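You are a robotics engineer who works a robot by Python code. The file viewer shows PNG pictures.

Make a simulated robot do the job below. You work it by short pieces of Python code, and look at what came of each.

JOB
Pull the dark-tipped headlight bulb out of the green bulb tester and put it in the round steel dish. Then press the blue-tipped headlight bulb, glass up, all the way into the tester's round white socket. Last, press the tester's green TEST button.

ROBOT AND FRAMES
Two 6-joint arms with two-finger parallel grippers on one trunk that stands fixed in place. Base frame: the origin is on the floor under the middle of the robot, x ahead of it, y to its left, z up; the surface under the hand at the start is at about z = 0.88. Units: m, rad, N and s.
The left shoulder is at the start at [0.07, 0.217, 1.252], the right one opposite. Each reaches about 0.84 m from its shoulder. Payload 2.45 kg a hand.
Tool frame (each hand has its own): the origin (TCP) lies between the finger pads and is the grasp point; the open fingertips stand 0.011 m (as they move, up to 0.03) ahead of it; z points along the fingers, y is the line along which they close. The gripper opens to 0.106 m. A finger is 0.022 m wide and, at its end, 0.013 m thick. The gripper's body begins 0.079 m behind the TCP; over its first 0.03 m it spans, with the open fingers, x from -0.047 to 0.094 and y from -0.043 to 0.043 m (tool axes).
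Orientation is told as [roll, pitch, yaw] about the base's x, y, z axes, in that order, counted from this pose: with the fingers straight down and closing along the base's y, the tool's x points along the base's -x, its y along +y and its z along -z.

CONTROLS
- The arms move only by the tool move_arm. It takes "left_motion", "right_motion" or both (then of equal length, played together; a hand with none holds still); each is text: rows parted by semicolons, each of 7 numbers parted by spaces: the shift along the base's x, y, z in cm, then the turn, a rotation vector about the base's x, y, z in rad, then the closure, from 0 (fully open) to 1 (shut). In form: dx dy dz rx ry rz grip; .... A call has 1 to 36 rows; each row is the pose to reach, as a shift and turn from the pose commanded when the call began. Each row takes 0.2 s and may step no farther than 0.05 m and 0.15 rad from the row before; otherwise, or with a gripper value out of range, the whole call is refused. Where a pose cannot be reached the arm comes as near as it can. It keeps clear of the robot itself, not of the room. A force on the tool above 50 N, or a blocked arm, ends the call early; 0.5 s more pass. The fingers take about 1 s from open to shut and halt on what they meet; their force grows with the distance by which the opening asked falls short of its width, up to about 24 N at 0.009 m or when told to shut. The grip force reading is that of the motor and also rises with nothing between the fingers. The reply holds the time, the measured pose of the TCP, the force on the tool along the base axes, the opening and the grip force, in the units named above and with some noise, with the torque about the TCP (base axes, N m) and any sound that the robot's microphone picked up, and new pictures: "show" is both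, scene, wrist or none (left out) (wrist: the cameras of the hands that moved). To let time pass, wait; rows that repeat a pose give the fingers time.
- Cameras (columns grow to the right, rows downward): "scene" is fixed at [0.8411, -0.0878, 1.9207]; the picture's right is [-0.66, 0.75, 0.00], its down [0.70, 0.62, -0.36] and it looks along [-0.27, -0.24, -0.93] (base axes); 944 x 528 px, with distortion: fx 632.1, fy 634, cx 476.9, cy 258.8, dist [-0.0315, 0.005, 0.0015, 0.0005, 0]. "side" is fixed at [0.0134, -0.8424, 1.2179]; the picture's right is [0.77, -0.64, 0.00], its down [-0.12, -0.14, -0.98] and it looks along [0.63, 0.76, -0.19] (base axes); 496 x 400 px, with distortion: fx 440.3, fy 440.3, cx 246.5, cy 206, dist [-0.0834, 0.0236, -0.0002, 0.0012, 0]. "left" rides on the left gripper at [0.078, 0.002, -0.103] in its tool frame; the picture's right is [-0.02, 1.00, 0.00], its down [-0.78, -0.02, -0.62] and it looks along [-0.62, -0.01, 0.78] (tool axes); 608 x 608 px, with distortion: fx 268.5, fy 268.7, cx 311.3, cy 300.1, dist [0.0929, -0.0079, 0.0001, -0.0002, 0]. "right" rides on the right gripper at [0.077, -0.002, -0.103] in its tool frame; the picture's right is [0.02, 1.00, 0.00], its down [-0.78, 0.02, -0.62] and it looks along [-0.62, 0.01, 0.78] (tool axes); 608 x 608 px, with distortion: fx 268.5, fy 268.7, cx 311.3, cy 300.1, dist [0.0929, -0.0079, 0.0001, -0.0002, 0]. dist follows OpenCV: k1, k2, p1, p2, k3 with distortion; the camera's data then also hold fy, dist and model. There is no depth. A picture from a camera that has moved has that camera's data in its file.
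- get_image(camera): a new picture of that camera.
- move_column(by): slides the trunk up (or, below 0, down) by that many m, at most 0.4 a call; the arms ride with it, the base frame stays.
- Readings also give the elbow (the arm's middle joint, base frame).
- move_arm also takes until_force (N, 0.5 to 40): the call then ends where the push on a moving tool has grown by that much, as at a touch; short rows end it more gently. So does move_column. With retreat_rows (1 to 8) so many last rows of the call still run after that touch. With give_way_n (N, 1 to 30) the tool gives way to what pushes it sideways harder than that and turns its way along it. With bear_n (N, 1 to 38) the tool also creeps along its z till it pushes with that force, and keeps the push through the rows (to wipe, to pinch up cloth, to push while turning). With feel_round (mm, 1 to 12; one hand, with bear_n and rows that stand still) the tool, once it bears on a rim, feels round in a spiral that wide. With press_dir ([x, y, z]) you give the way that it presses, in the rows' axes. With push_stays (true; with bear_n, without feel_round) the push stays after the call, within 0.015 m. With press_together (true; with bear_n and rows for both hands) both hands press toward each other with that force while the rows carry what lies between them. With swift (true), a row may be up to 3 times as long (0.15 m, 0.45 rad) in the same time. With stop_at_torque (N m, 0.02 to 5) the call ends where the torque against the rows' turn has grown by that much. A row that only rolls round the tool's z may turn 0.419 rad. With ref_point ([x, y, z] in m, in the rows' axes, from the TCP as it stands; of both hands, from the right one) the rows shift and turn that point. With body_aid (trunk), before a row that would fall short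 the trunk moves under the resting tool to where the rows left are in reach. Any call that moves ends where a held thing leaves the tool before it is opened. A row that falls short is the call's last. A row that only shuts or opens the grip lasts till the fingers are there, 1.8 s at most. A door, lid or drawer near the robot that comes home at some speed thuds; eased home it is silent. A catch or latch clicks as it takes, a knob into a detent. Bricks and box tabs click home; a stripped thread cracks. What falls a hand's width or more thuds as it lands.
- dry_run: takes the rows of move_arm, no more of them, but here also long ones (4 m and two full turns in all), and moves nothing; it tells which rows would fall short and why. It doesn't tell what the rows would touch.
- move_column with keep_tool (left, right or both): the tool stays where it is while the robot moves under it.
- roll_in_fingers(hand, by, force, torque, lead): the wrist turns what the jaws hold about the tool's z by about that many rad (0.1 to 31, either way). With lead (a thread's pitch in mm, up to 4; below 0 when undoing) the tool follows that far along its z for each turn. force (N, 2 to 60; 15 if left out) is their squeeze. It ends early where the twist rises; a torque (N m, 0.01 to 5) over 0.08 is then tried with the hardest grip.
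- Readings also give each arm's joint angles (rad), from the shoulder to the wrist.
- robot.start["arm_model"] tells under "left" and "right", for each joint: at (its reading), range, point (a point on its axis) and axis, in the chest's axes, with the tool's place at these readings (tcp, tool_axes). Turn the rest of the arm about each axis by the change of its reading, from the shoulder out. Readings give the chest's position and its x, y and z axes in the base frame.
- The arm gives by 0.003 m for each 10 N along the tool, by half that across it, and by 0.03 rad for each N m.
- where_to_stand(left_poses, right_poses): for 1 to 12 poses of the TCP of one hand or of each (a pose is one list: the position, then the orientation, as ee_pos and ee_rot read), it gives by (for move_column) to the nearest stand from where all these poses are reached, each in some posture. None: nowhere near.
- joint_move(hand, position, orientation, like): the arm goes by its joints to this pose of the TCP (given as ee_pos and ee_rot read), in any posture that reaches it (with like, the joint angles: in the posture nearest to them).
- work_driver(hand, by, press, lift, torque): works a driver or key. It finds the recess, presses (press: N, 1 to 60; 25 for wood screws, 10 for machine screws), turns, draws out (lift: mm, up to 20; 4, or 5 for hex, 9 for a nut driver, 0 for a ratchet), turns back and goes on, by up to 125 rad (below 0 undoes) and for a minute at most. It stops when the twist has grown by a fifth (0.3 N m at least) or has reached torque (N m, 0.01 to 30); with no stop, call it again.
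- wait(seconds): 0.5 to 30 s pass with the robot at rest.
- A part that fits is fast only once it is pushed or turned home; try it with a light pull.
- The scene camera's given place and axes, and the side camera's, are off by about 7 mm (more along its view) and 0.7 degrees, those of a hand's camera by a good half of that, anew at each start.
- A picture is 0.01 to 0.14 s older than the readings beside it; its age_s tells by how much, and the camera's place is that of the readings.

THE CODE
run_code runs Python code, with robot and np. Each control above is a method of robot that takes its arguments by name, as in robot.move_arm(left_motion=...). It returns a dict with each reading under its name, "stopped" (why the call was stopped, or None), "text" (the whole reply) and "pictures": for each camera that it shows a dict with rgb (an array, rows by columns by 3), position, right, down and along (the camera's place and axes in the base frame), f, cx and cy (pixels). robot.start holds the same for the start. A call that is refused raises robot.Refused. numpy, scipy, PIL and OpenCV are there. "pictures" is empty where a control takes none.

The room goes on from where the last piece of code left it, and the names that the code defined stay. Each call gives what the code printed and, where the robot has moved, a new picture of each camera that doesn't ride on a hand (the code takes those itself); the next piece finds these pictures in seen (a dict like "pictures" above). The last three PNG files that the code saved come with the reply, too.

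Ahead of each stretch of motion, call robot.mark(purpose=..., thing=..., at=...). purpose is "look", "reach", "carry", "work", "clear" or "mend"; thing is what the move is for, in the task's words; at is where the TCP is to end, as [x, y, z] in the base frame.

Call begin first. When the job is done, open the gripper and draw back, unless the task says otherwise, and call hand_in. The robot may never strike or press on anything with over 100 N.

Request:
begin()

```text
The code runs in /workdir/runs/start0.
time_s: 0.0
left_ee_pos: [0.6411, 0.2162, 0.993]
left_ee_rot: [0.0, 0.001, 0.001]
left_ft_force: [0.6, -0.5, 0.1]
left_ft_torque: [-0.04, -0.01, 0.02]
left_gripper_width: 0.1057
left_grip_force: 0.1
left_joint angles: [0.962, 0.0, 0.0, 1.03, 0.002, -1.99, 0.002]
left_elbow: [0.3322, 0.2178, 1.1076]
right_ee_pos: [0.3782, -0.393, 1.2384]
right_ee_rot: [0.0, -0.001, 0.0]
right_ft_force: [-0.2, -0.5, 0.3]
right_ft_torque: [0.02, -0.02, 0.04]
right_gripper_width: 0.1059
right_grip_force: 0.1
right_joint angles: [0.23, 2.211, 0.0, 1.909, 2.246, -1.59, 0.269]
right_elbow: [0.0573, -0.4535, 1.4329]
trunk travel left (down, up): [-0.725, 0.215]
chest position: [0.0027, -0.0015, 1.2531]
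chest axes: [[1.0, 0.0, -0.003], [0.0, 1.0, 0.001], [0.003, -0.001, 1.0]]
at 0 s; pictures: scene, side
```

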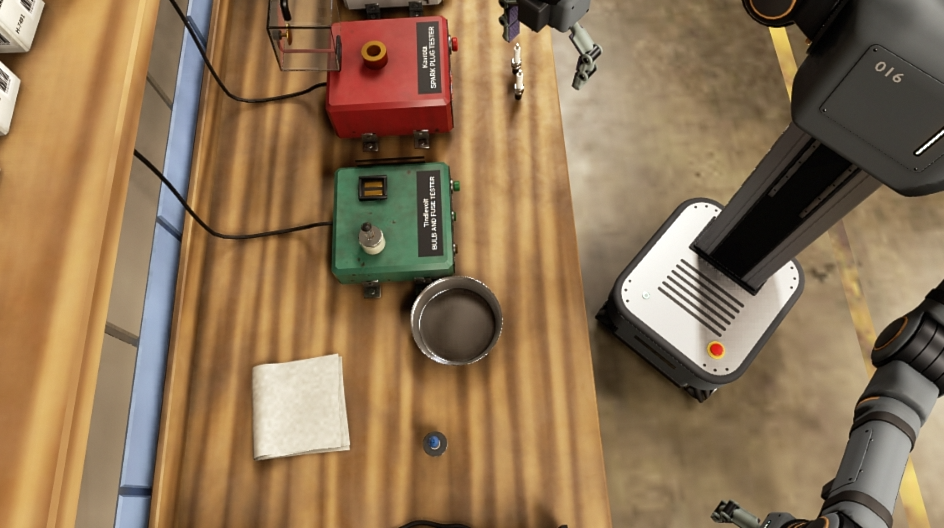

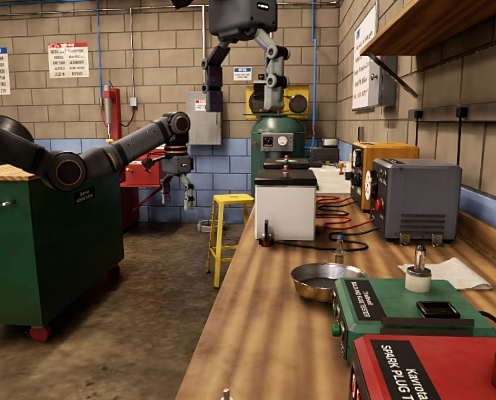

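```python
import cv2, os, json
from PIL import Image
print(robot.start.keys())
for k,v in robot.start['pictures'].items():
    print(k,{a:b for a,b in v.items() if a!='rgb'})
print(robot.start['arm_model'])
def save(name,rgb): Image.fromarray(np.asarray(rgb).astype(np.uint8)).save(name)
def crop(p,x0,y0,x1,y1,s,name):
    rgb=p['rgb'] if isinstance(p,dict) else p
    im=cv2.resize(np.asarray(rgb)[y0:y1,x0:x1],None,fx=s,fy=s,interpolation=cv2.INTER_CUBIC)
    save(name,im)
S0=robot.start['pictures']
crop(S0['scene'],300,140,540,480,4,'a.png')
crop(S0['side'],280,210,496,400,5,'b.png')
r=robot.get_image(camera='right'); l=robot.get_image(camera='left')
print(r.keys())
save('c.png',np.hstack([l['pictures']['left']['rgb'],r['pictures']['right']['rgb']]))
```

```text
dict_keys(['stopped', 'text', 'time_s', 'left_ee_pos', 'left_ee_rot', 'left_ft_force', 'left_ft_torque', 'left_gripper_width', 'left_grip_force', 'left_joint angles', 'left_elbow', 'right_ee_pos', 'right_ee_rot', 'right_ft_force', 'right_ft_torque', 'right_gripper_width', 'right_grip_force', 'right_joint angles', 'right_elbow', 'trunk travel left (down, up)', 'chest position', 'chest axes', 'pictures', 'arm_model'])
scene {'position': array([ 0.8411, -0.0878,  1.9207]), 'right': array([-0.6639,  0.7479,  0.    ]), 'down': array([ 0.6985,  0.6201, -0.3572]), 'along': array([-0.2672, -0.2372, -0.934 ]), 'f': 632.1, 'cx': 476.9, 'cy': 258.8, 'fy': 634.0, 'dist': array([-0.0315,  0.005 ,  0.0015,  0.0005,  0.    ]), 'model': 'radial', 'age_s': 0.114}
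right {'position': array([ 0.3028, -0.3934,  1.3412]), 'right': array([-0.0208,  0.9998,  0.001 ]), 'down': array([0.7836, 0.0157, 0.621 ]), 'along': array([ 0.6208,  0.0137, -0.7838]), 'f': 268.5, 'cx': 311.3, 'cy': 300.1, 'fy': 268.7, 'dist': array([ 0.0929, -0.0079,  0.0001, -0.0002,  0.    ]), 'model': 'radial', 'age_s': 0.118}
left {'position': array([0.5629, 0.2164, 1.0967]), 'right': array([2.150e-02, 9.998e-01, 4.000e-04]), 'down': array([ 0.7841, -0.0171,  0.6204]), 'along': array([ 0.6203, -0.013 , -0.7842]), 'f': 268.5, 'cx': 311.3, 'cy': 300.1, 'fy': 268.7, 'dist': array([ 0.0929, -0.0079,  0.0001, -0.0002,  0.    ]), 'model': 'radial', 'age_s': 0.117}
side {'position': array([ 0.0134, -0.8424,  1.2179]), 'right': array([ 0.7715, -0.6362,  0.    ]), 'down': array([-0.1178, -0.1429, -0.9827]), 'along': array([ 0.6252,  0.7582, -0.1852]), 'f': 440.3, 'cx': 246.5, 'cy': 206.0, 'fy': 440.3, 'dist': array([-0.0834,  0.0236, -0.0002,  0.0012,  0.    ]), 'model': 'radial', 'age_s': 0.118}
{'left': {'at': [0.96237, 0.00052, 0.0, 1.02957, 0.00087, -1.99002, 0.00087], 'range': [[-1.15192, 2.96706], [-0.40143, 2.56563], [0.0, 0.0], [0.03491, 2.51327], [-2.86234, 2.86234], [-2.00713, 0.95993], [-3.00197, 3.00197]], 'point': [[0.0663, 0.1489, 0.0005], [0.0663, 0.2179, 0.0004], [0.1397, 0.2179, -0.0504], [0.3278, 0.2179, -0.1446], [0.434, 0.2179, -0.1291], [0.6338, 0.2181, -0.0389], [0.6341, 0.218, -0.0939]], 'axis': [[0.0, -1.0, 0.001], [0.5691, 0.0008, 0.8223], [0.0, 0.0, 0.0], [0.0004, -1.0, 0.0007], [-0.9114, -0.0006, -0.4116], [0.0, -1.0, 0.0015], [-0.005, 0.0015, 1.0]], 'slides': [False, False, False, False, False, False, False], 'tcp': [0.6349, 0.2177, -0.2559], 'tool_axes': [[-1.0, -0.0009, -0.005], [-0.0009, 1.0, -0.0015], [0.005, -0.0015, -1.0]]}, 'right': {'at':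 [0.23003, 2.2122, 0.0, 1.90922, 2.24572, -1.59034, 0.26913], 'range': [[-1.15192, 2.96706], [-0.40143, 2.56563], [0.0, 0.0], [0.03491, 2.51327], [-2.86234, 2.86234], [-2.00713, 0.95993], [-3.00197, 3.00197]], 'point': [[0.0663, -0.1465, 0.0008], [0.0663, -0.2155, 0.0008], [0.0539, -0.287, 0.0529], [0.0539, -0.4538, 0.1811], [0.159, -0.4487, 0.2022], [0.3703, -0.3903, 0.2075], [0.3706, -0.3904, 0.1525]], 'axis': [[0.0, -1.0, 0.001], [-0.973, -0.0002, -0.2309], [0.0, 0.0, 0.0], [-0.185, 0.599, 0.7791], [0.9637, 0.266, 0.0243], [0.2661, -0.964, 0.0024], [0.0051, -0.0011, -1.0]], 'slides': [False, False, False, False, False, False, False], 'tcp': [0.3714, -0.3906, -0.0095], 'tool_axes': [[-1.0, -0.0002, -0.0051], [-0.0002, 1.0, -0.0011], [0.0051, -0.0011, -1.0]]}}
dict_keys(['stopped', 'text', 'taken', 'pictures'])
at 0 s; pictures: a.png, b.png, c.png
```

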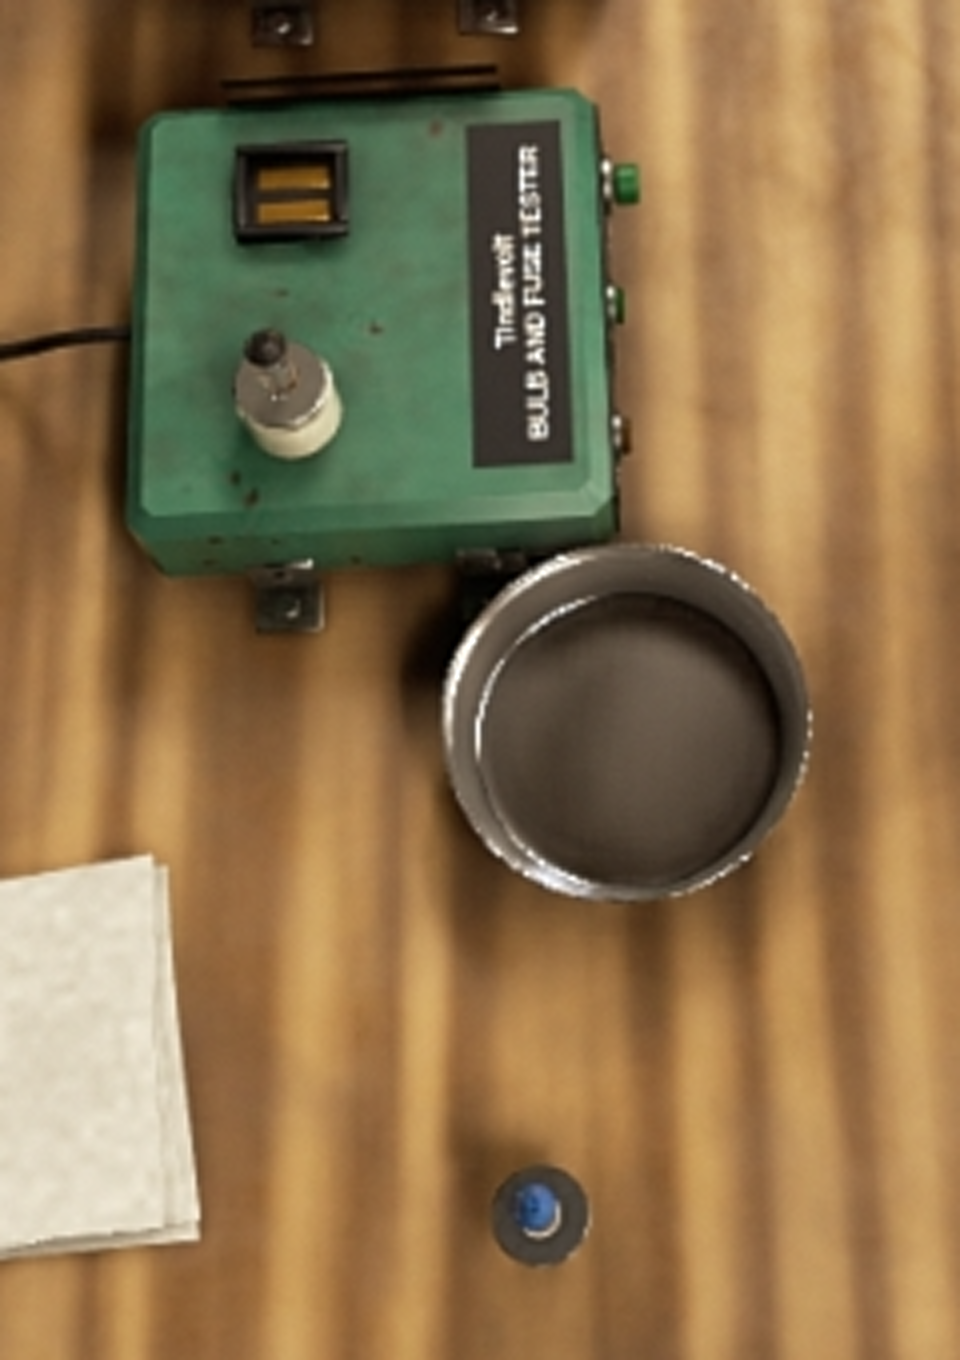

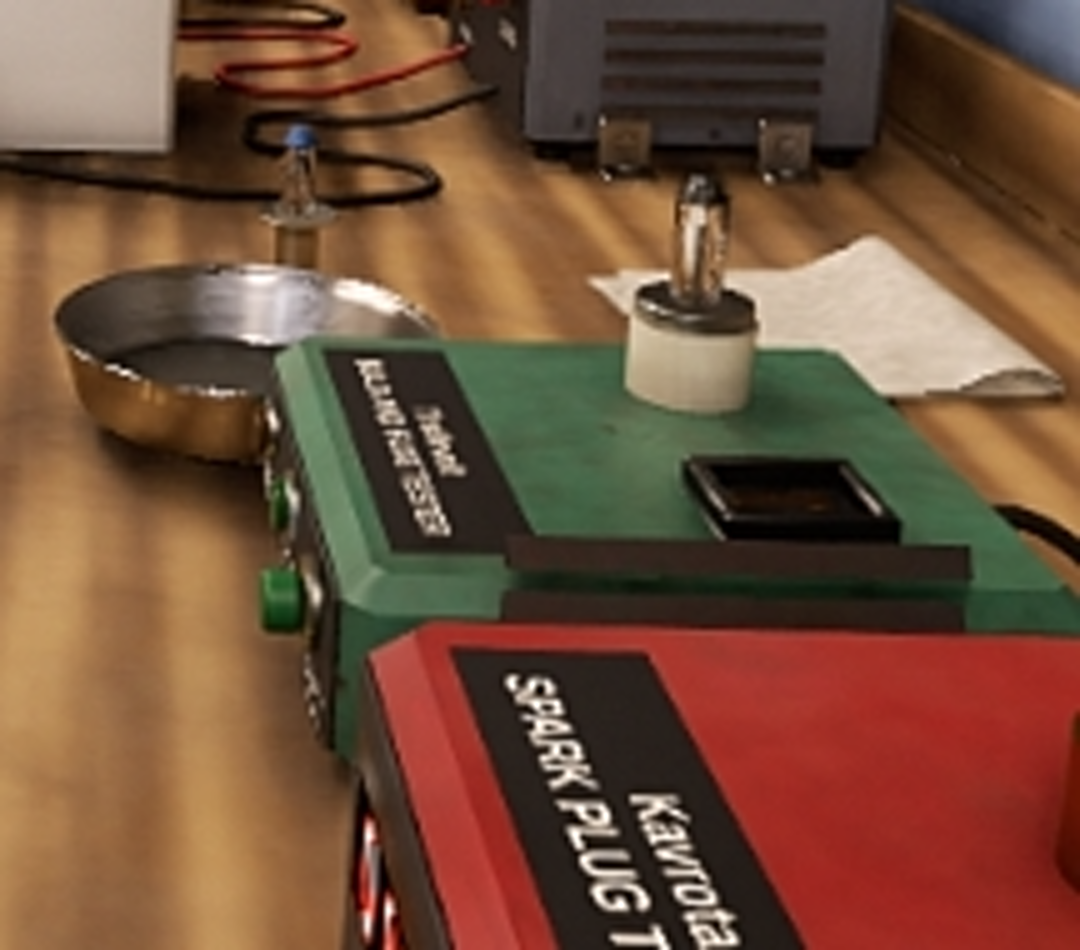

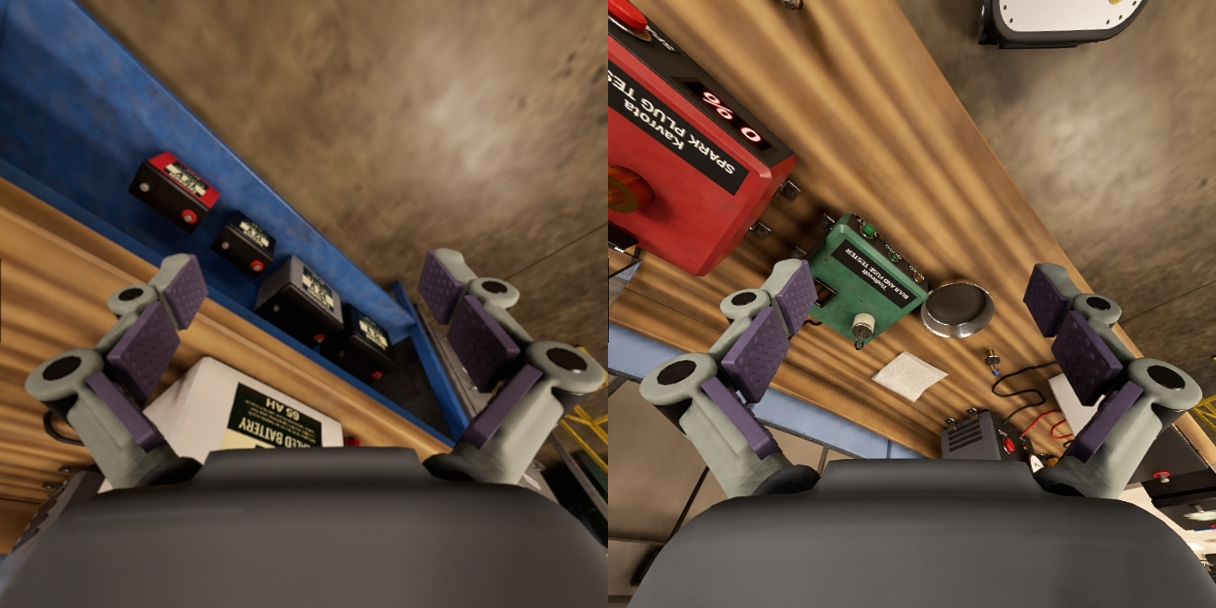

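```python
R0=r['pictures']['right']
def K(p): return np.array([[p['f'],0,p['cx']],[0,p.get('fy',p['f']),p['cy']],[0,0,1.]])
def Rm(p): 
    M=np.array([p['right'],p['down'],p['along']],float)
    U,_,V=np.linalg.svd(M); return U@V
def ray(p,u,v):
    x=cv2.undistortPointsIter(np.array([[[u,v]]],float),K(p),np.array(p['dist'],float),None,None,(3,100,1e-9))[0,0]
    d=Rm(p).T@np.array([x[0],x[1],1.]); return np.array(p['position'],float),d/np.linalg.norm(d)
def proj(p,X):
    X=np.atleast_2d(np.array(X,float)); Y=(X-np.array(p['position']))@Rm(p).T
    uv,_=cv2.projectPoints(Y,np.zeros(3),np.zeros(3),K(p),np.array(p['dist'],float)); return uv[:,0]
def onz(p,u,v,z):
    o,d=ray(p,u,v); return o+d*(z-o[2])/d[2]
def tri(obs):
    A=np.zeros((3,3));b=np.zeros(3)
    for p,u,v in obs:
        o,d=ray(p,u,v);M=np.eye(3)-np.outer(d,d);A+=M;b+=M@o
    X=np.linalg.solve(A,b)
    return X,[np.round(proj(p,X)[0]-[u,v],1) for p,u,v in obs]
def cropg(p,x0,y0,x1,y1,s,name=None,step=10):
    rgb=p['rgb'] if isinstance(p,dict) else p
    im=cv2.resize(np.ascontiguousarray(np.asarray(rgb)[y0:y1,x0:x1]),None,fx=s,fy=s,interpolation=cv2.INTER_CUBIC)
    for x in range((x0//step+1)*step,x1,step):
        X=int((x-x0+.5)*s); cv2.line(im,(X,0),(X,8),(0,255,255),1); cv2.putText(im,str(x),(X-12,20),0,.35,(0,255,255),1)
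    for y in range((y0//step+1)*step,y1,step):
        Y=int((y-y0+.5)*s); cv2.line(im,(0,Y),(8,Y),(0,255,255),1); cv2.putText(im,str(y),(10,Y+4),0,.35,(0,255,255),1)
    if name: save(name,im)
    return im
cropg(R0,190,200,410,390,5,'a.png')
cropg(S0['scene'],345,205,405,265,14,'b.png',5)
cropg(S0['side'],320,225,445,300,9,'c.png',5)
```

```text
at 0 s; pictures: a.png, b.png, c.png
```

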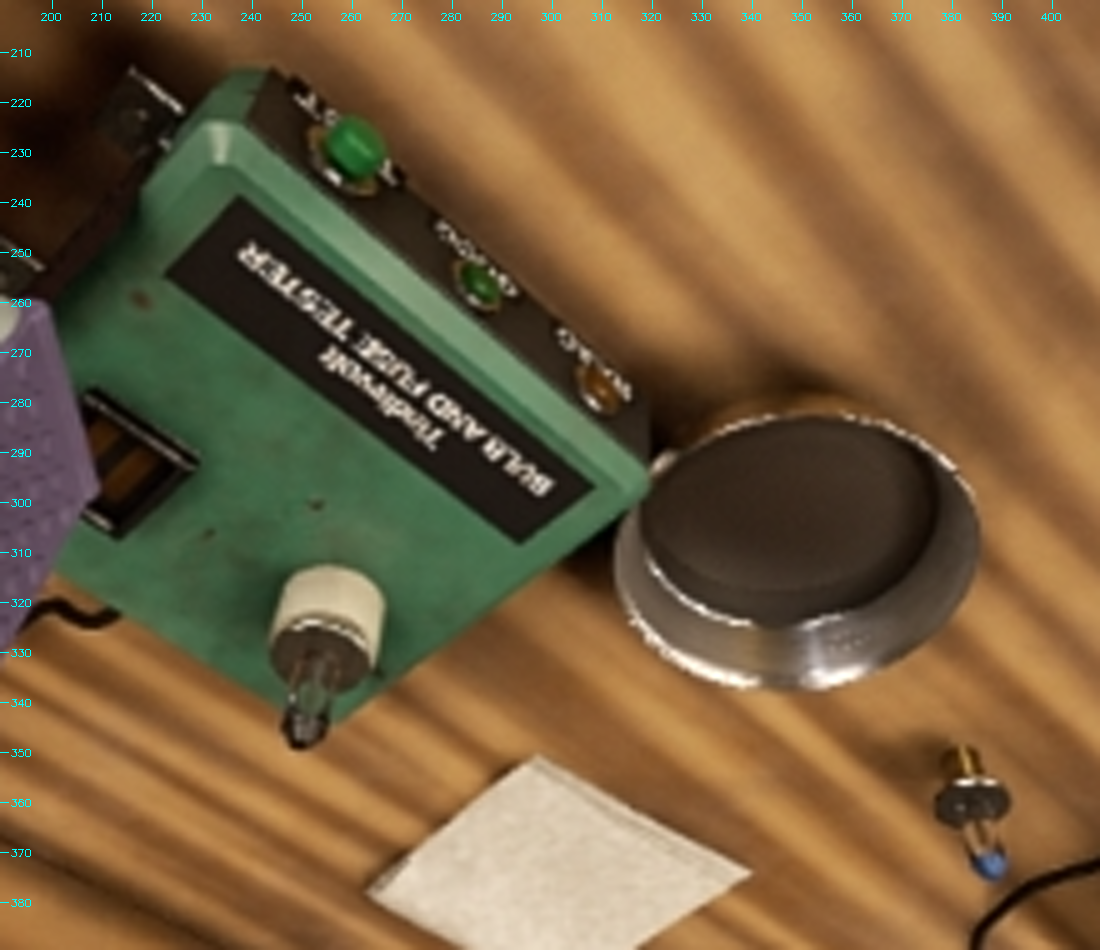

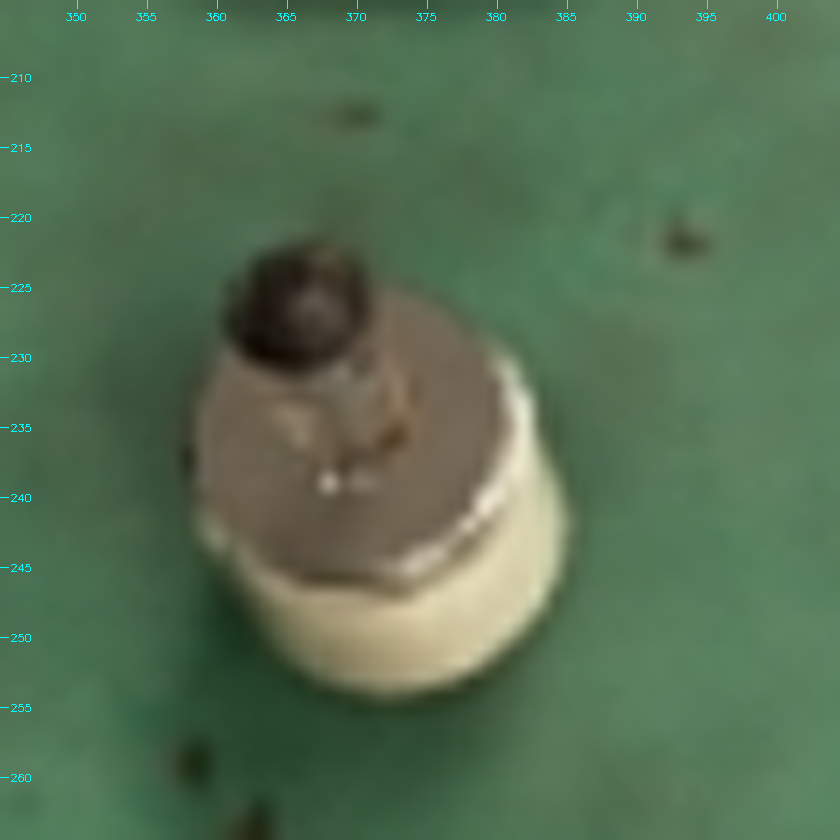

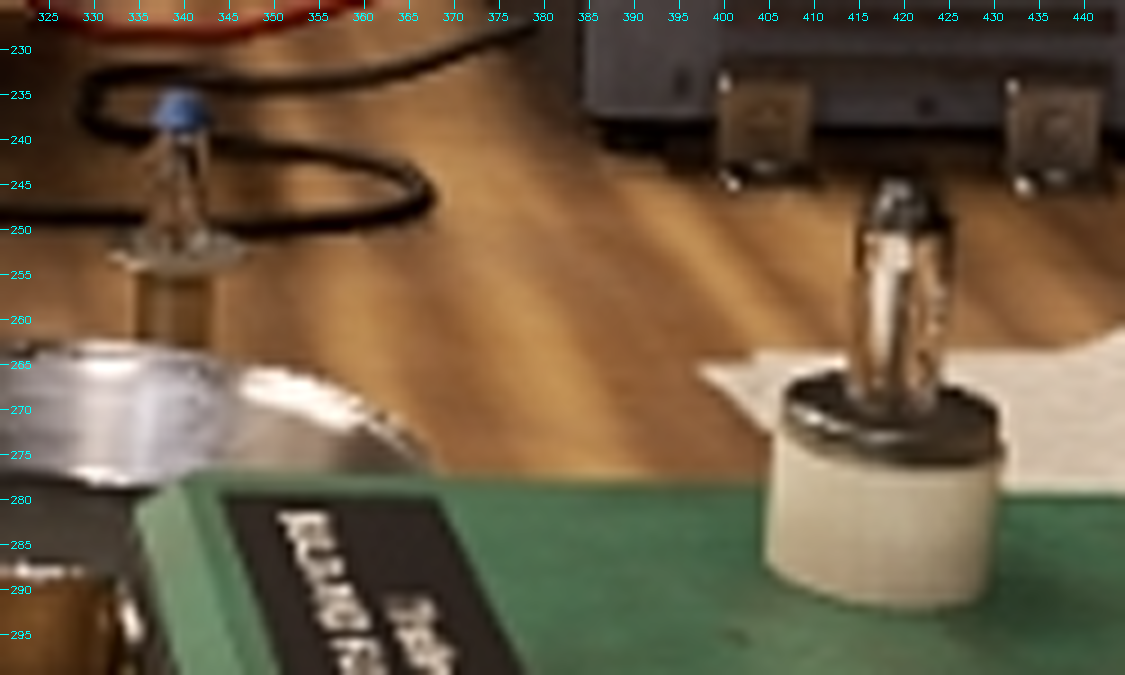

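```python
sc,sd=S0['scene'],S0['side']
np.set_printoptions(precision=4,suppress=True)
def a2s(x,y): return 300+x/4-.5+.125,140+y/4-.5+.125
def b2s(x,y): return 280+x/5-.4,210+y/5-.4
def r2s(x,y): return 190+x/5-.4,200+y/5-.4
pts={
'darktip':[(sc,365.8,226.4),(sd,420.2,247.5),(R0,250.5,345.3)],
'darkflange':[(sc,370,235.3),(sd,418.7,269.8),(R0,253.5,331.3)],
'bluetip':[(sc,*a2s(536,1207)),(sd,339.8,236.8),(R0,387.3,372.5)],
'blueflange':[(sc,*a2s(541,1215)),(sd,339.3,251.8),(R0,384,360)],
'button':[(sc,*a2s(636,184)),(sd,*b2s(267,601)),(R0,*r2s(358,142))],
'lab1':[(sc,*a2s(559,121)),(sd,*b2s(391,551)),(R0,*r2s(240,196))],
'lab2':[(sc,*a2s(573,461)),(sd,*b2s(324,350)),(R0,*r2s(594,487))],
'lab3':[(sc,*a2s(474,467)),(sd,*b2s(443,351)),(R0,*r2s(521,545))],
'lab4':[(sc,*a2s(467,126)),(R0,*r2s(165,272))],
'nap1':[(sc,*a2s(198,1239)),(R0,*r2s(752,873))],
'nap2':[(sc,*a2s(153,856)),(R0,*r2s(538,757))],
}
for k,o in pts.items():
    print(k,*tri(o))
    if len(o)==3: print('    ',tri(o[:2])[0],tri(o[1:])[0],tri(o[::2])[0])
cropg(S0['scene'],410,420,460,470,14,'b.png',5)
cropg(R0,365,335,405,385,14,'c.png',5)
```

```text
darktip [ 0.6608 -0.4905  1.0189] [array([-5.1, -1.9]), array([-4.4,  0.9]), array([ 0.9, -0.1])]
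     [ 0.6613 -0.4894  1.0187] [ 0.6645 -0.494   1.0187] [ 0.658  -0.4871  1.0195]
darkflange [ 0.6609 -0.4909  0.9823] [array([-5.6, -1.7]), array([-4.3,  0.1]), array([ 1.2, -1. ])]
     [ 0.6605 -0.49    0.981 ] [ 0.6661 -0.4947  0.9813] [ 0.6577 -0.4868  0.9853]
bluetip [ 0.826  -0.199   0.9496] [array([-5.9, -2. ]), array([-1.9,  1.1]), array([2.6, 0.6])]
     [ 0.8265 -0.1956  0.9514] [ 0.8199 -0.208   0.9543] [ 0.825  -0.1974  0.9462]
blueflange [ 0.8263 -0.1991  0.9129] [array([-5.6, -1.7]), array([-2. ,  0.9]), array([2.2, 0.4])]
     [ 0.8267 -0.196   0.9142] [ 0.8217 -0.207   0.917 ] [ 0.825  -0.1974  0.9099]
button [ 0.4805 -0.465   0.9263] [array([-5.9, -1. ]), array([-3.4, -1.2]), array([ 2.9, -2.5])]
     [ 0.479  -0.4627  0.9242] [ 0.4843 -0.4695  0.9253] [ 0.4788 -0.4609  0.9342]
lab1 [ 0.4889 -0.5001  0.9517] [array([-5.3, -0.8]), array([-4. , -1.1]), array([ 1.9, -2.1])]
     [ 0.4875 -0.4989  0.95  ] [ 0.4931 -0.5039  0.9501] [ 0.4868 -0.4952  0.9593]
lab2 [ 0.6009 -0.3885  0.9521] [array([-5.7, -1.1]), array([-3.2, -0.4]), array([ 2. , -1.3])]
     [ 0.6002 -0.3865  0.9508] [ 0.6047 -0.3922  0.9513] [ 0.5984 -0.3858  0.9554]
lab3 [ 0.6295 -0.4167  0.9524] [array([-5.4, -1.1]), array([-3.6, -0.2]), array([ 1.4, -1. ])]
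     [ 0.6291 -0.4154  0.9513] [ 0.6341 -0.42    0.9512] [ 0.6267 -0.4136  0.9555]
lab4 [ 0.5142 -0.5233  0.9582] [array([-2.4, -2.1]), array([ 3.5, -0.8])]
nap1 [ 0.9208 -0.2952  0.8832] [array([-3.6, -1.8]), array([ 2.2, -0.8])]
nap2 [ 0.8248 -0.4145  0.8877] [array([-1.7, -1. ]), array([ 1.2, -0.5])]
at 0 s; pictures: b.png, c.png
```

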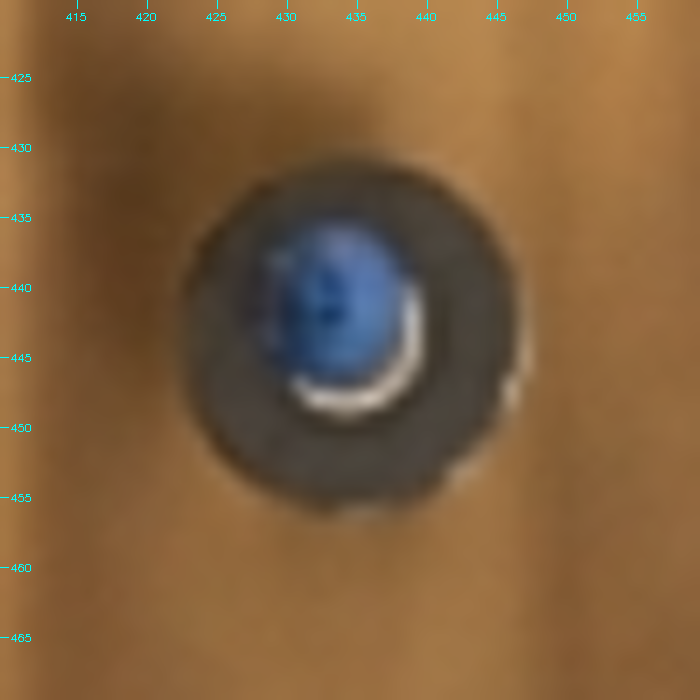

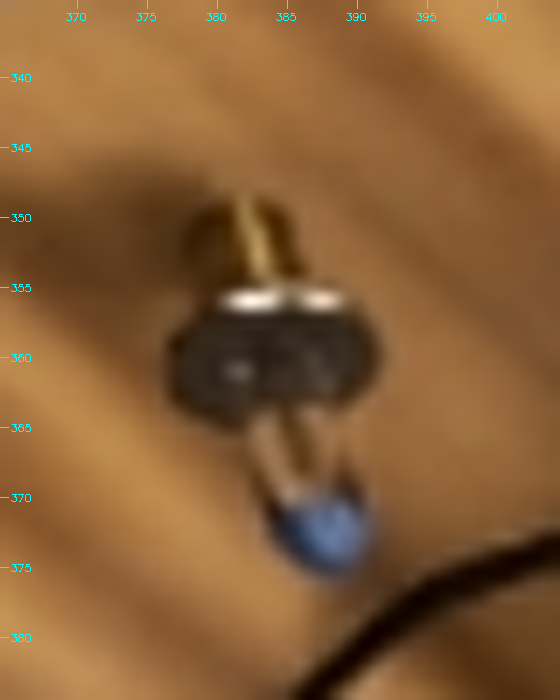

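```python
from scipy.spatial.transform import Rotation as Ro
from scipy.optimize import least_squares
AM=robot.start['arm_model']['right']
def fk(q,chest=np.array([0.0027,-0.0015,1.2531]),CA=np.array([[1,0,-0.003],[0,1,0.001],[0.003,-0.001,1]]).T,full=False):
    R=np.eye(3);t=np.zeros(3);P=[]
    for i in range(7):
        p=np.array(AM['point'][i]);a=np.array(AM['axis'][i])
        P.append(R@p+t)
        if np.linalg.norm(a)<.5: continue
        Ri=Ro.from_rotvec(a/np.linalg.norm(a)*(q[i]-AM['at'][i])).as_matrix()
        t=R@(p-Ri@p)+t;R=R@Ri
    pos=chest+CA@(R@np.array(AM['tcp'])+t);Rt=CA@R@np.array(AM['tool_axes']).T
    if full: return pos,Rt,[chest+CA@p for p in P]
    return pos,Rt
R_REF=np.diag([-1.,1,-1])
def rot2R(e): return Ro.from_euler('xyz',e).as_matrix()@R_REF
def R2rot(R): return Ro.from_matrix(R@R_REF.T).as_euler('xyz')
def toolR(head,tilt,roll=0):
    return Ro.from_euler('z',np.radians(head)).as_matrix()@Ro.from_euler('y',-np.radians(tilt)).as_matrix()@R_REF@Ro.from_euler('z',np.radians(roll)).as_matrix()
rng=np.array(AM['range']);idx=[0,1,3,4,5,6]
def ik(pos,R,q0,dz=0):
    ch=np.array([0.0027,-0.0015,1.2531+dz])
    def f(x):
        q=np.zeros(7);q[idx]=x;p,Rt=fk(q,ch)
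        return np.r_[p-pos,0.2*Ro.from_matrix(Rt@R.T).as_rotvec()]
    x0=np.clip(np.array(q0)[idx],rng[idx,0]+1e-3,rng[idx,1]-1e-3)
    s=least_squares(f,x0,bounds=(rng[idx,0],rng[idx,1]));q=np.zeros(7);q[idx]=s.x
    return q,np.linalg.norm(s.fun)
print(fk(robot.start['right_joint angles']))
for name,P in [('dark',[0.66,-0.49,1.005]),('dish',[0.69,-0.31,0.94]),('blue',[0.826,-0.199,0.937])]:
  hd=np.degrees(np.arctan2(P[1]+0.217,P[0]-0.07))
  for dz in (0,-0.08,-0.15):
    for t in (30,45,50,55,60):
        q,e=ik(np.array(P),toolR(hd,t),[1,0.2,0,0.8,0,-1.2,0],dz)
        print(name,round(hd),dz,t,np.round(q,2),round(e,4),np.round(fk(q,np.array([0.0027,-0.0015,1.2531+dz]),full=True)[2][3],3))
print('edge',onz(sc,556,60,.88),onz(sc,609,528,.88))
print('dish',onz(sc,457,320.5,.915),onz(sc,411,320,.915),onz(sc,503,320,.915))
cropg(sd,130,100,230,220,7,'a.png')
cropg(sd,190,0,310,130,7,'b.png')
cropg(sc,480,0,630,110,6,'c.png')
```

```text
(array([ 0.3742, -0.392 ,  1.2419]), array([[-1.    , -0.0004,  0.0025],
       [-0.0004,  1.    ,  0.0015],
       [-0.0025,  0.0015, -1.    ]]))
dark -25 0 30 [ 0.75  0.54  0.    1.2   0.31 -1.48  0.21] 0.0 [ 0.265 -0.37   1.087]
dark -25 0 45 [ 0.52  0.6   0.    1.43  0.3  -1.23  0.34] 0.0 [ 0.217 -0.384  1.054]
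dark -25 0 50 [ 0.45  0.61  0.    1.49  0.27 -1.14  0.39] 0.0 [ 0.202 -0.388  1.047]
dark -25 0 55 [ 0.39  0.62  0.    1.53  0.22 -1.04  0.44] 0.0 [ 0.188 -0.39   1.041]
dark -25 0 60 [ 0.33  0.62  0.    1.55  0.16 -0.94  0.51] 0.0 [ 0.176 -0.391  1.035]
dark -25 -0.08 30 [ 0.9   0.55  0.    1.22  0.29 -1.64  0.18] 0.0 [ 0.286 -0.372  1.038]
dark -25 -0.08 45 [ 0.66  0.63  0.    1.48  0.33 -1.41  0.31] 0.0 [ 0.24  -0.391  1.001]
dark -25 -0.08 50 [ 0.58  0.65  0.    1.55  0.32 -1.32  0.36] 0.0 [ 0.224 -0.397  0.992]
dark -25 -0.08 55 [ 0.51  0.67  0.    1.6   0.29 -1.22  0.41] 0.0 [ 0.209 -0.402  0.985]
dark -25 -0.08 60 [ 0.45  0.69  0.    1.64  0.25 -1.12  0.47] 0.0 [ 0.195 -0.406  0.979]
dark -25 -0.15 30 [ 1.07  0.53  0.    1.17  0.24 -1.76  0.13] 0.0 [ 0.309 -0.367  1.006]
dark -25 -0.15 45 [ 0.82  0.62  0.    1.47  0.31 -1.55  0.26] 0.0 [ 0.267 -0.389  0.96 ]
dark -25 -0.15 50 [ 0.75  0.65  0.    1.54  0.32 -1.47  0.3 ] 0.0 [ 0.252 -0.396  0.949]
dark -25 -0.15 55 [ 0.67  0.68  0.    1.6   0.31 -1.37  0.36] 0.0 [ 0.236 -0.403  0.94 ]
dark -25 -0.15 60 [ 0.6   0.7   0.    1.66  0.29 -1.28  0.41] 0.0 [ 0.221 -0.41   0.933]
dish -9 0 30 [ 0.66  0.18  0.    1.27  0.11 -1.41  0.09] 0.0 [ 0.272 -0.271  1.04 ]
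dish -9 0 45 [ 0.47  0.2   0.    1.47  0.09 -1.15  0.13] 0.0 [ 0.227 -0.275  1.006]
dish -9 0 50 [ 0.41  0.2   0.    1.5   0.07 -1.05  0.15] 0.0 [ 0.212 -0.275  0.998]
dish -9 0 55 [ 0.36  0.2   0.    1.53  0.05 -0.94  0.17] 0.0 [ 0.199 -0.275  0.991]
dish -9 0 60 [ 0.31  0.2   0.    1.55  0.02 -0.82  0.19] 0.0 [ 0.187 -0.275  0.985]
dish -9 -0.08 30 [ 0.77  0.19  0.    1.35  0.11 -1.6   0.08] 0.0 [ 0.293 -0.275  0.984]
dish -9 -0.08 45 [ 0.57  0.22  0.    1.57  0.11 -1.36  0.13] 0.0 [ 0.251 -0.281  0.945]
dish -9 -0.08 50 [ 0.51  0.22  0.    1.62  0.1  -1.26  0.14] 0.0 [ 0.236 -0.282  0.934]
dish -9 -0.08 55 [ 0.45  0.22  0.    1.66  0.08 -1.16  0.16] 0.0 [ 0.222 -0.283  0.925]
dish -9 -0.08 60 [ 0.4   0.23  0.    1.68  0.06 -1.04  0.18] 0.0 [ 0.208 -0.284  0.917]
dish -9 -0.15 30 [ 0.9   0.2   0.    1.36  0.11 -1.74  0.07] 0.0 [ 0.316 -0.275  0.945]
dish -9 -0.15 45 [ 0.7   0.22  0.    1.6   0.12 -1.52  0.12] 0.0 [ 0.278 -0.283  0.9  ]
dish -9 -0.15 50 [ 0.64  0.23  0.    1.66  0.11 -1.43  0.13] 0.0 [ 0.265 -0.285  0.888]
dish -9 -0.15 55 [ 0.57  0.24  0.    1.71  0.1  -1.33  0.15] 0.0 [ 0.251 -0.287  0.876]
dish -9 -0.15 60 [ 0.51  0.24  0.    1.75  0.09 -1.22  0.17] 0.0 [ 0.237 -0.289  0.866]
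blue 1 0 30 [ 1.26 -0.02  0.    0.19 -0.01 -0.83 -0.  ] 0.0304 [ 0.361 -0.21   1.189]
blue 1 0 45 [ 1.21 -0.02  0.    0.19 -0.01 -0.61 -0.  ] 0.0022 [ 0.358 -0.21   1.175]
blue 1 0 50 [ 1.04 -0.02  0.    0.47 -0.01 -0.63 -0.  ] 0.0 [ 0.34  -0.21   1.127]
blue 1 0 55 [ 0.94 -0.02  0.    0.59 -0.01 -0.57 -0.01] 0.0 [ 0.327 -0.21   1.103]
blue 1 0 60 [ 0.88 -0.02  0.    0.66 -0.01 -0.49 -0.01] 0.0 [ 0.317 -0.21   1.086]
blue 1 -0.08 30 [ 1.38 -0.02  0.    0.19 -0.   -0.98 -0.  ] 0.0208 [ 0.367 -0.21   1.147]
blue 1 -0.08 45 [ 1.12 -0.02  0.    0.61 -0.01 -0.94 -0.  ] 0.0 [ 0.35 -0.21  1.07]
blue 1 -0.08 50 [ 1.02 -0.03  0.    0.75 -0.01 -0.89 -0.01] 0.0 [ 0.338 -0.209  1.043]
blue 1 -0.08 55 [ 0.94 -0.03  0.    0.84 -0.01 -0.82 -0.01] 0.0 [ 0.327 -0.209  1.022]
blue 1 -0.08 60 [ 0.88 -0.03  0.    0.91 -0.01 -0.74 -0.01] 0.0 [ 0.317 -0.209  1.006]
blue 1 -0.15 30 [ 1.49 -0.02  0.    0.19 -0.   -1.1  -0.  ] 0.0191 [ 0.368 -0.21   1.11 ]
blue 1 -0.15 45 [ 1.19 -0.03  0.    0.69 -0.01 -1.09 -0.  ] 0.0 [ 0.356 -0.209  1.021]
blue 1 -0.15 50 [ 1.09 -0.03  0.    0.83 -0.01 -1.05 -0.01] 0.0 [ 0.347 -0.209  0.993]
blue 1 -0.15 55 [ 1.01 -0.03  0.    0.93 -0.01 -0.98 -0.01] 0.0 [ 0.337 -0.209  0.972]
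blue 1 -0.15 60 [ 0.95 -0.03  0.    1.   -0.01 -0.9  -0.01] 0.0 [ 0.328 -0.209  0.954]
edge [ 0.1181 -0.5168  0.88  ] [0.737  0.0888 0.88  ]
dish [ 0.656  -0.2958  0.915 ] [ 0.7056 -0.3529  0.915 ] [ 0.6052 -0.2399  0.915 ]
at 0 s; pictures: a.png, b.png, c.png
```

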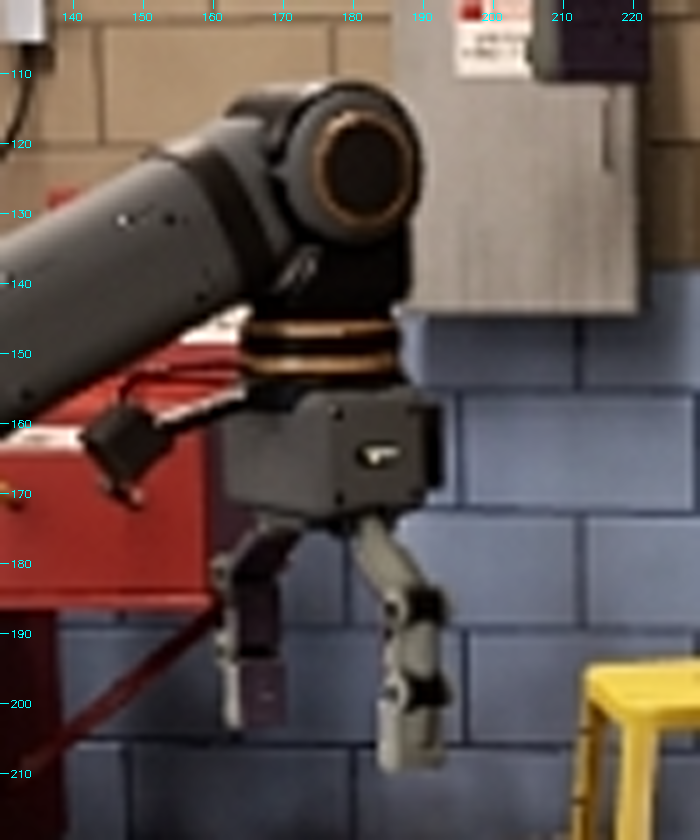

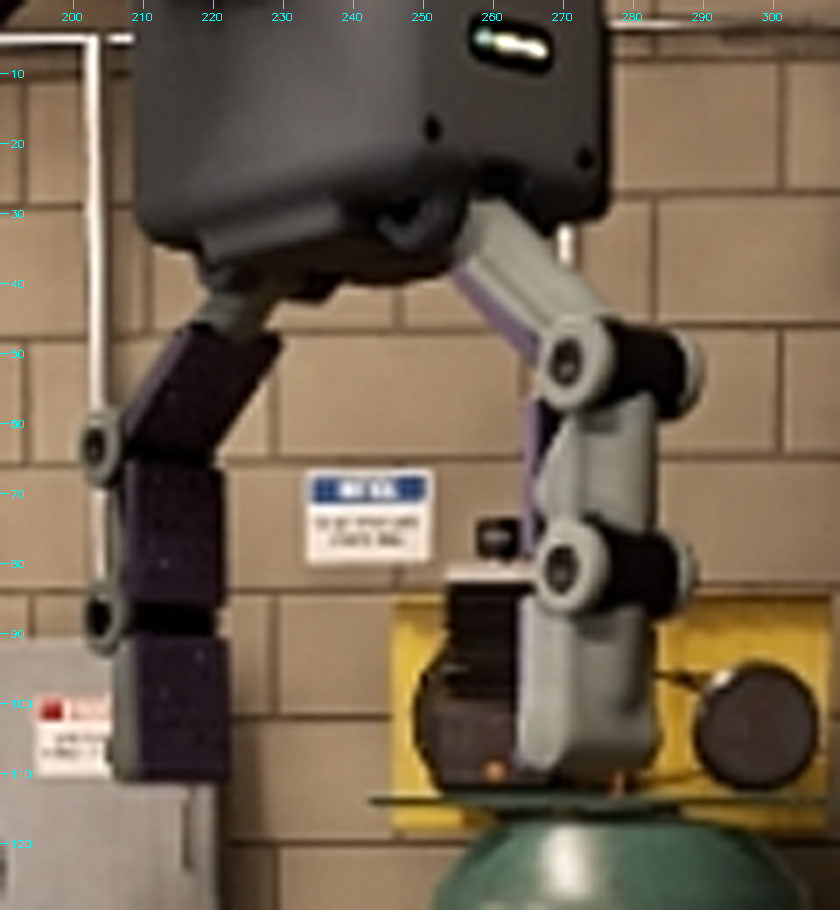

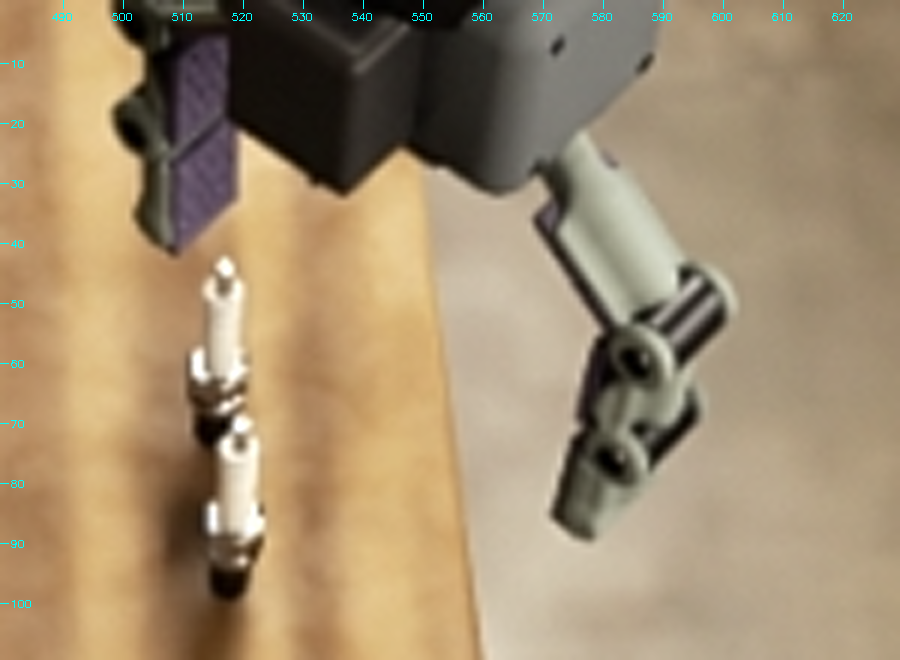

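```python
def hv(h): return np.array([np.cos(np.radians(h)),np.sin(np.radians(h)),0])
TILT=50
Rs=toolR(-25,TILT)
axis_dark=np.array([0.661,-0.491,0.982])
def grasp_tcp(flange_top,head,R,ztip=0.029,fw=0.002,up=0.002):
    return flange_top+fw*hv(head)+[0,0,up]-R@np.array([0.011,0,ztip])
G=grasp_tcp(axis_dark,-25,Rs); PRE=G-0.07*Rs[:,2]
print(G,PRE,R2rot(Rs))
q0=np.array(robot.start['right_joint angles'])
q1,e=ik(PRE,Rs,[0.5,0.6,0,1.5,0.3,-1.2,0.4]);print(q1,e)
for s in np.linspace(0,1,9):
    p,Rt,P=fk(q0+s*(q1-q0),full=True);print(round(s,2),p,'elbow',P[3],'z',Rt[:,2])
def fmt(rows): return '; '.join(' '.join('%.4f'%x for x in r) for r in rows)
p0=np.array(robot.start['right_ee_pos']);Rr0=rot2R(robot.start['right_ee_rot'])
rv=Ro.from_matrix(Rs@Rr0.T).as_rotvec()
rows=[np.r_[(PRE-p0)*100*s,rv*s,0.5*s] for s in np.linspace(0,1,13)[1:]]
print(robot.dry_run(right_motion=fmt(rows))['text'])
Rb=toolR(-10,TILT);Gb=grasp_tcp(np.array([0.826,-0.199,0.913]),-10,Rb)
print(Gb,ik(Gb,Rb,q1))
print(robot.where_to_stand(right_poses=[list(np.r_[G,R2rot(Rs)]),list(np.r_[Gb,R2rot(Rb)])])['text'])
```

```text
[ 0.6491 -0.4854  1.0111] [ 0.6005 -0.4628  1.0561] [ 0.     -0.8727 -0.4363]
[ 0.2907  0.8173  0.      1.8393  0.3955 -1.3147  0.5969] 1.3735671416133192e-10
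0.0 [ 0.3742 -0.392   1.2419] elbow [ 0.0572 -0.4557  1.4333] z [ 0.0025  0.0015 -1.    ]
0.12 [ 0.4044 -0.423   1.2157] elbow [ 0.0662 -0.4829  1.3904] z [ 0.1122 -0.0384 -0.993 ]
0.25 [ 0.4363 -0.4477  1.1888] elbow [ 0.0769 -0.502   1.3437] z [ 0.2231 -0.0744 -0.972 ]
0.38 [ 0.4685 -0.4659  1.1622] elbow [ 0.0888 -0.5126  1.2947] z [ 0.3304 -0.1089 -0.9375]
0.5 [ 0.5    -0.4776  1.1366] elbow [ 0.1019 -0.5141  1.2448] z [ 0.4299 -0.1444 -0.8913]
0.62 [ 0.5298 -0.4828  1.1127] elbow [ 0.1155 -0.5067  1.1956] z [ 0.5181 -0.1828 -0.8356]
0.75 [ 0.5569 -0.482   1.0909] elbow [ 0.1293 -0.4905  1.1486] z [ 0.5924 -0.2253 -0.7735]
0.88 [ 0.5806 -0.4752  1.0719] elbow [ 0.1429 -0.4661  1.1053] z [ 0.6513 -0.2724 -0.7082]
1.0 [ 0.6005 -0.4628  1.0561] elbow [ 0.1556 -0.4341  1.0669] z [ 0.6943 -0.3238 -0.6428]
every row is in reach
[ 0.8131 -0.1967  0.9421] (array([ 0.949 , -0.0857,  0.    ,  0.6401, -0.3237, -0.7516,  0.3607]), np.float64(7.827273152651784e-12))
by: -0.1
at 0 s; pictures: scene, side
```

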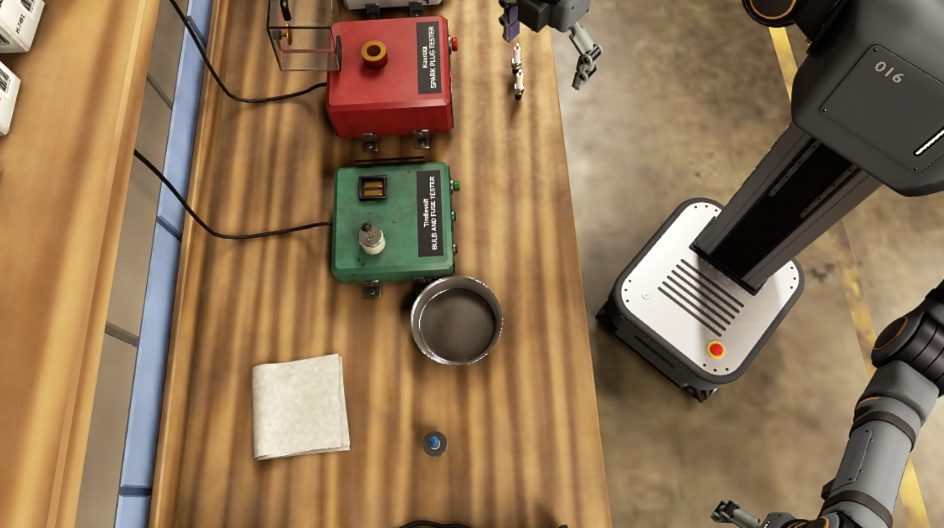

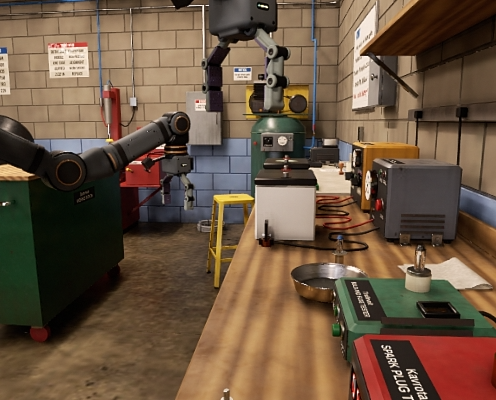

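```python
def row(P,R,g,p0,R0_): return np.r_[(np.array(P)-p0)*100,Ro.from_matrix(R@R0_.T).as_rotvec(),g]
Gd=grasp_tcp(np.array([0.66,-0.298,0.916]),-10,Rb)
W=[(PRE,Rs),(G,Rs),(G+[0,0,.06],Rs),(Gd+[0,0,.1],Rb),(Gd,Rb),(Gd+[0,0,.08],Rb),(Gb+[-.03,0,.06],Rb),(Gb,Rb)]
print(robot.dry_run(right_motion=fmt([row(P,R,0,p0,Rr0) for P,R in W]))['text'])
print(robot.where_to_stand(right_poses=[list(np.r_[G,R2rot(Rs)])])['text'])
for t in (50,52,55,58):
  for h in (-5,-10):
    R_=toolR(h,t);G_=grasp_tcp(np.array([0.826,-0.199,0.913]),h,R_)
    print(t,h,ik(G_,R_,q1)[0],robot.where_to_stand(right_poses=[list(np.r_[G_,R2rot(R_)])])['text'])
```

```text
right hand would fall short: row 4, 5, 6, 7, 8 (row 4: joint 2 at its end (1 is at the shoulder); short by 0.133 m and 0.192 rad; another posture of the arm reaches the last pose; with body_aid the robot looks for a place from which the rows are in reach)
by: 0.0
50 -5 [ 0.9269 -0.0594  0.      0.6817 -0.1864 -0.7466  0.1972] by: -0.1
50 -10 [ 0.949  -0.0857  0.      0.6401 -0.3237 -0.7516  0.3607] by: -0.1
52 -5 [ 0.8906 -0.0612  0.      0.7264 -0.1977 -0.7207  0.2024] by: -0.1
52 -10 [ 0.9115 -0.0887  0.      0.6869 -0.3436 -0.7281  0.3702] by: -0.1
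55 -5 [ 0.8427 -0.0636  0.      0.7795 -0.2168 -0.6746  0.2132] by: -0.2
55 -10 [ 0.8627 -0.093   0.      0.7418 -0.3773 -0.6855  0.3899] by: -0.2
58 -5 [ 0.8011 -0.0659  0.      0.8191 -0.2393 -0.6217  0.2284] by: -0.2
58 -10 [ 0.8208 -0.0968  0.      0.7823 -0.4169 -0.6361  0.4172] by: -0.2
at 0 s; pictures: scene, side
```

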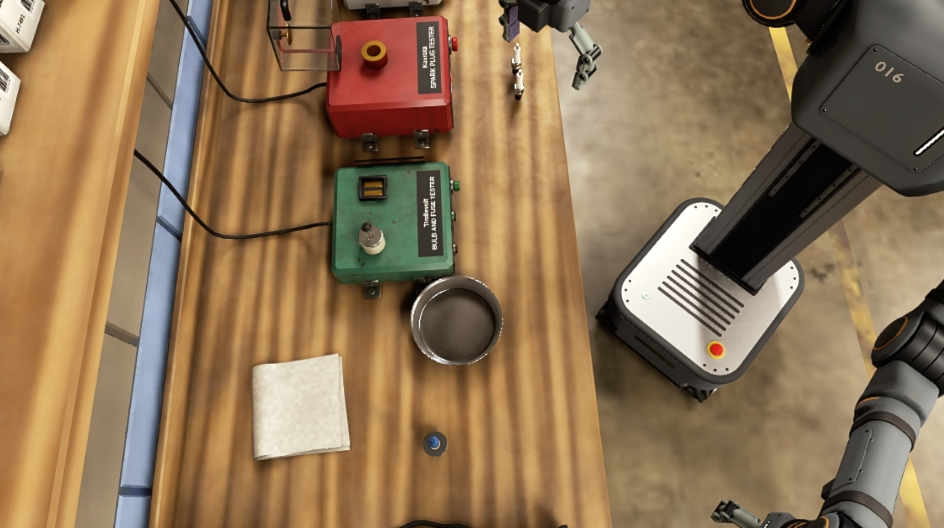

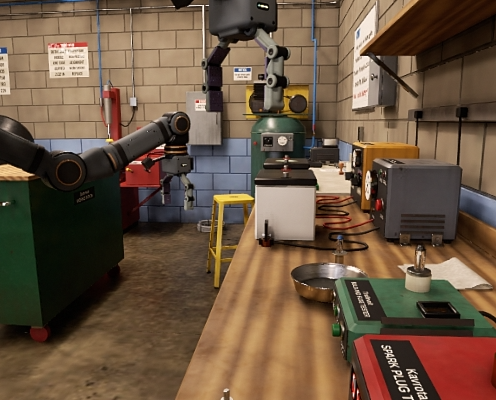

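```python
LOG=[]
def snap(tag):
    d={c:robot.get_image(camera=c)['pictures'][c] for c in ('right','scene','side')}
    d['state']=ST; d['tag']=tag; LOG.append(d); return d
def brief(s):
    print({k:s[k] for k in ('stopped','time_s','right_ee_pos','right_ee_rot','right_ft_force','right_ft_torque','right_gripper_width','right_grip_force','right_joint angles','chest position') if k in s})
robot.mark(purpose='reach',thing='dark-tipped headlight bulb',at=[float(x) for x in PRE])
ST=robot.joint_move(hand='right',position=[float(x) for x in PRE],orientation=[float(x) for x in R2rot(Rs)],like=[float(x) for x in q1])
print(ST['text'])
D1=snap('pre_dark')
save('a.png',cv2.resize(D1['right']['rgb'],None,fx=1.6,fy=1.6,interpolation=cv2.INTER_CUBIC))
```

```text
time_s: 3.6
left_ee_pos: [0.6411, 0.216, 0.9932]
left_ee_rot: [0.002, 0.001, 0.001]
left_ft_force: [0.9, -0.2, 0.2]
left_ft_torque: [0.02, -0.03, -0.03]
left_gripper_width: 0.1057
left_grip_force: 0.1
left_joint angles: [0.962, 0.0, 0.0, 1.033, 0.0, -1.993, 0.002]
left_elbow: [0.3322, 0.2178, 1.1076]
right_ee_pos: [0.6, -0.463, 1.0559]
right_ee_rot: [0.001, -0.869, -0.434]
right_ft_force: [0.6, 0.3, 1.6]
right_ft_torque: [-0.05, 0.02, -0.02]
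right_gripper_width: 0.1059
right_grip_force: 0.1
right_joint angles: [0.278, 0.848, 0.0, 1.859, 0.421, -1.316, 0.618]
right_elbow: [0.1544, -0.4405, 1.0685]
trunk travel left (down, up): [-0.725, 0.215]
chest position: [0.0041, -0.0011, 1.2525]
chest axes: [[1.0, 0.0, -0.0034], [0.0, 1.0, 0.001], [0.0034, -0.001, 1.0]]
at 4 s; pictures: scene, side, a.png
```

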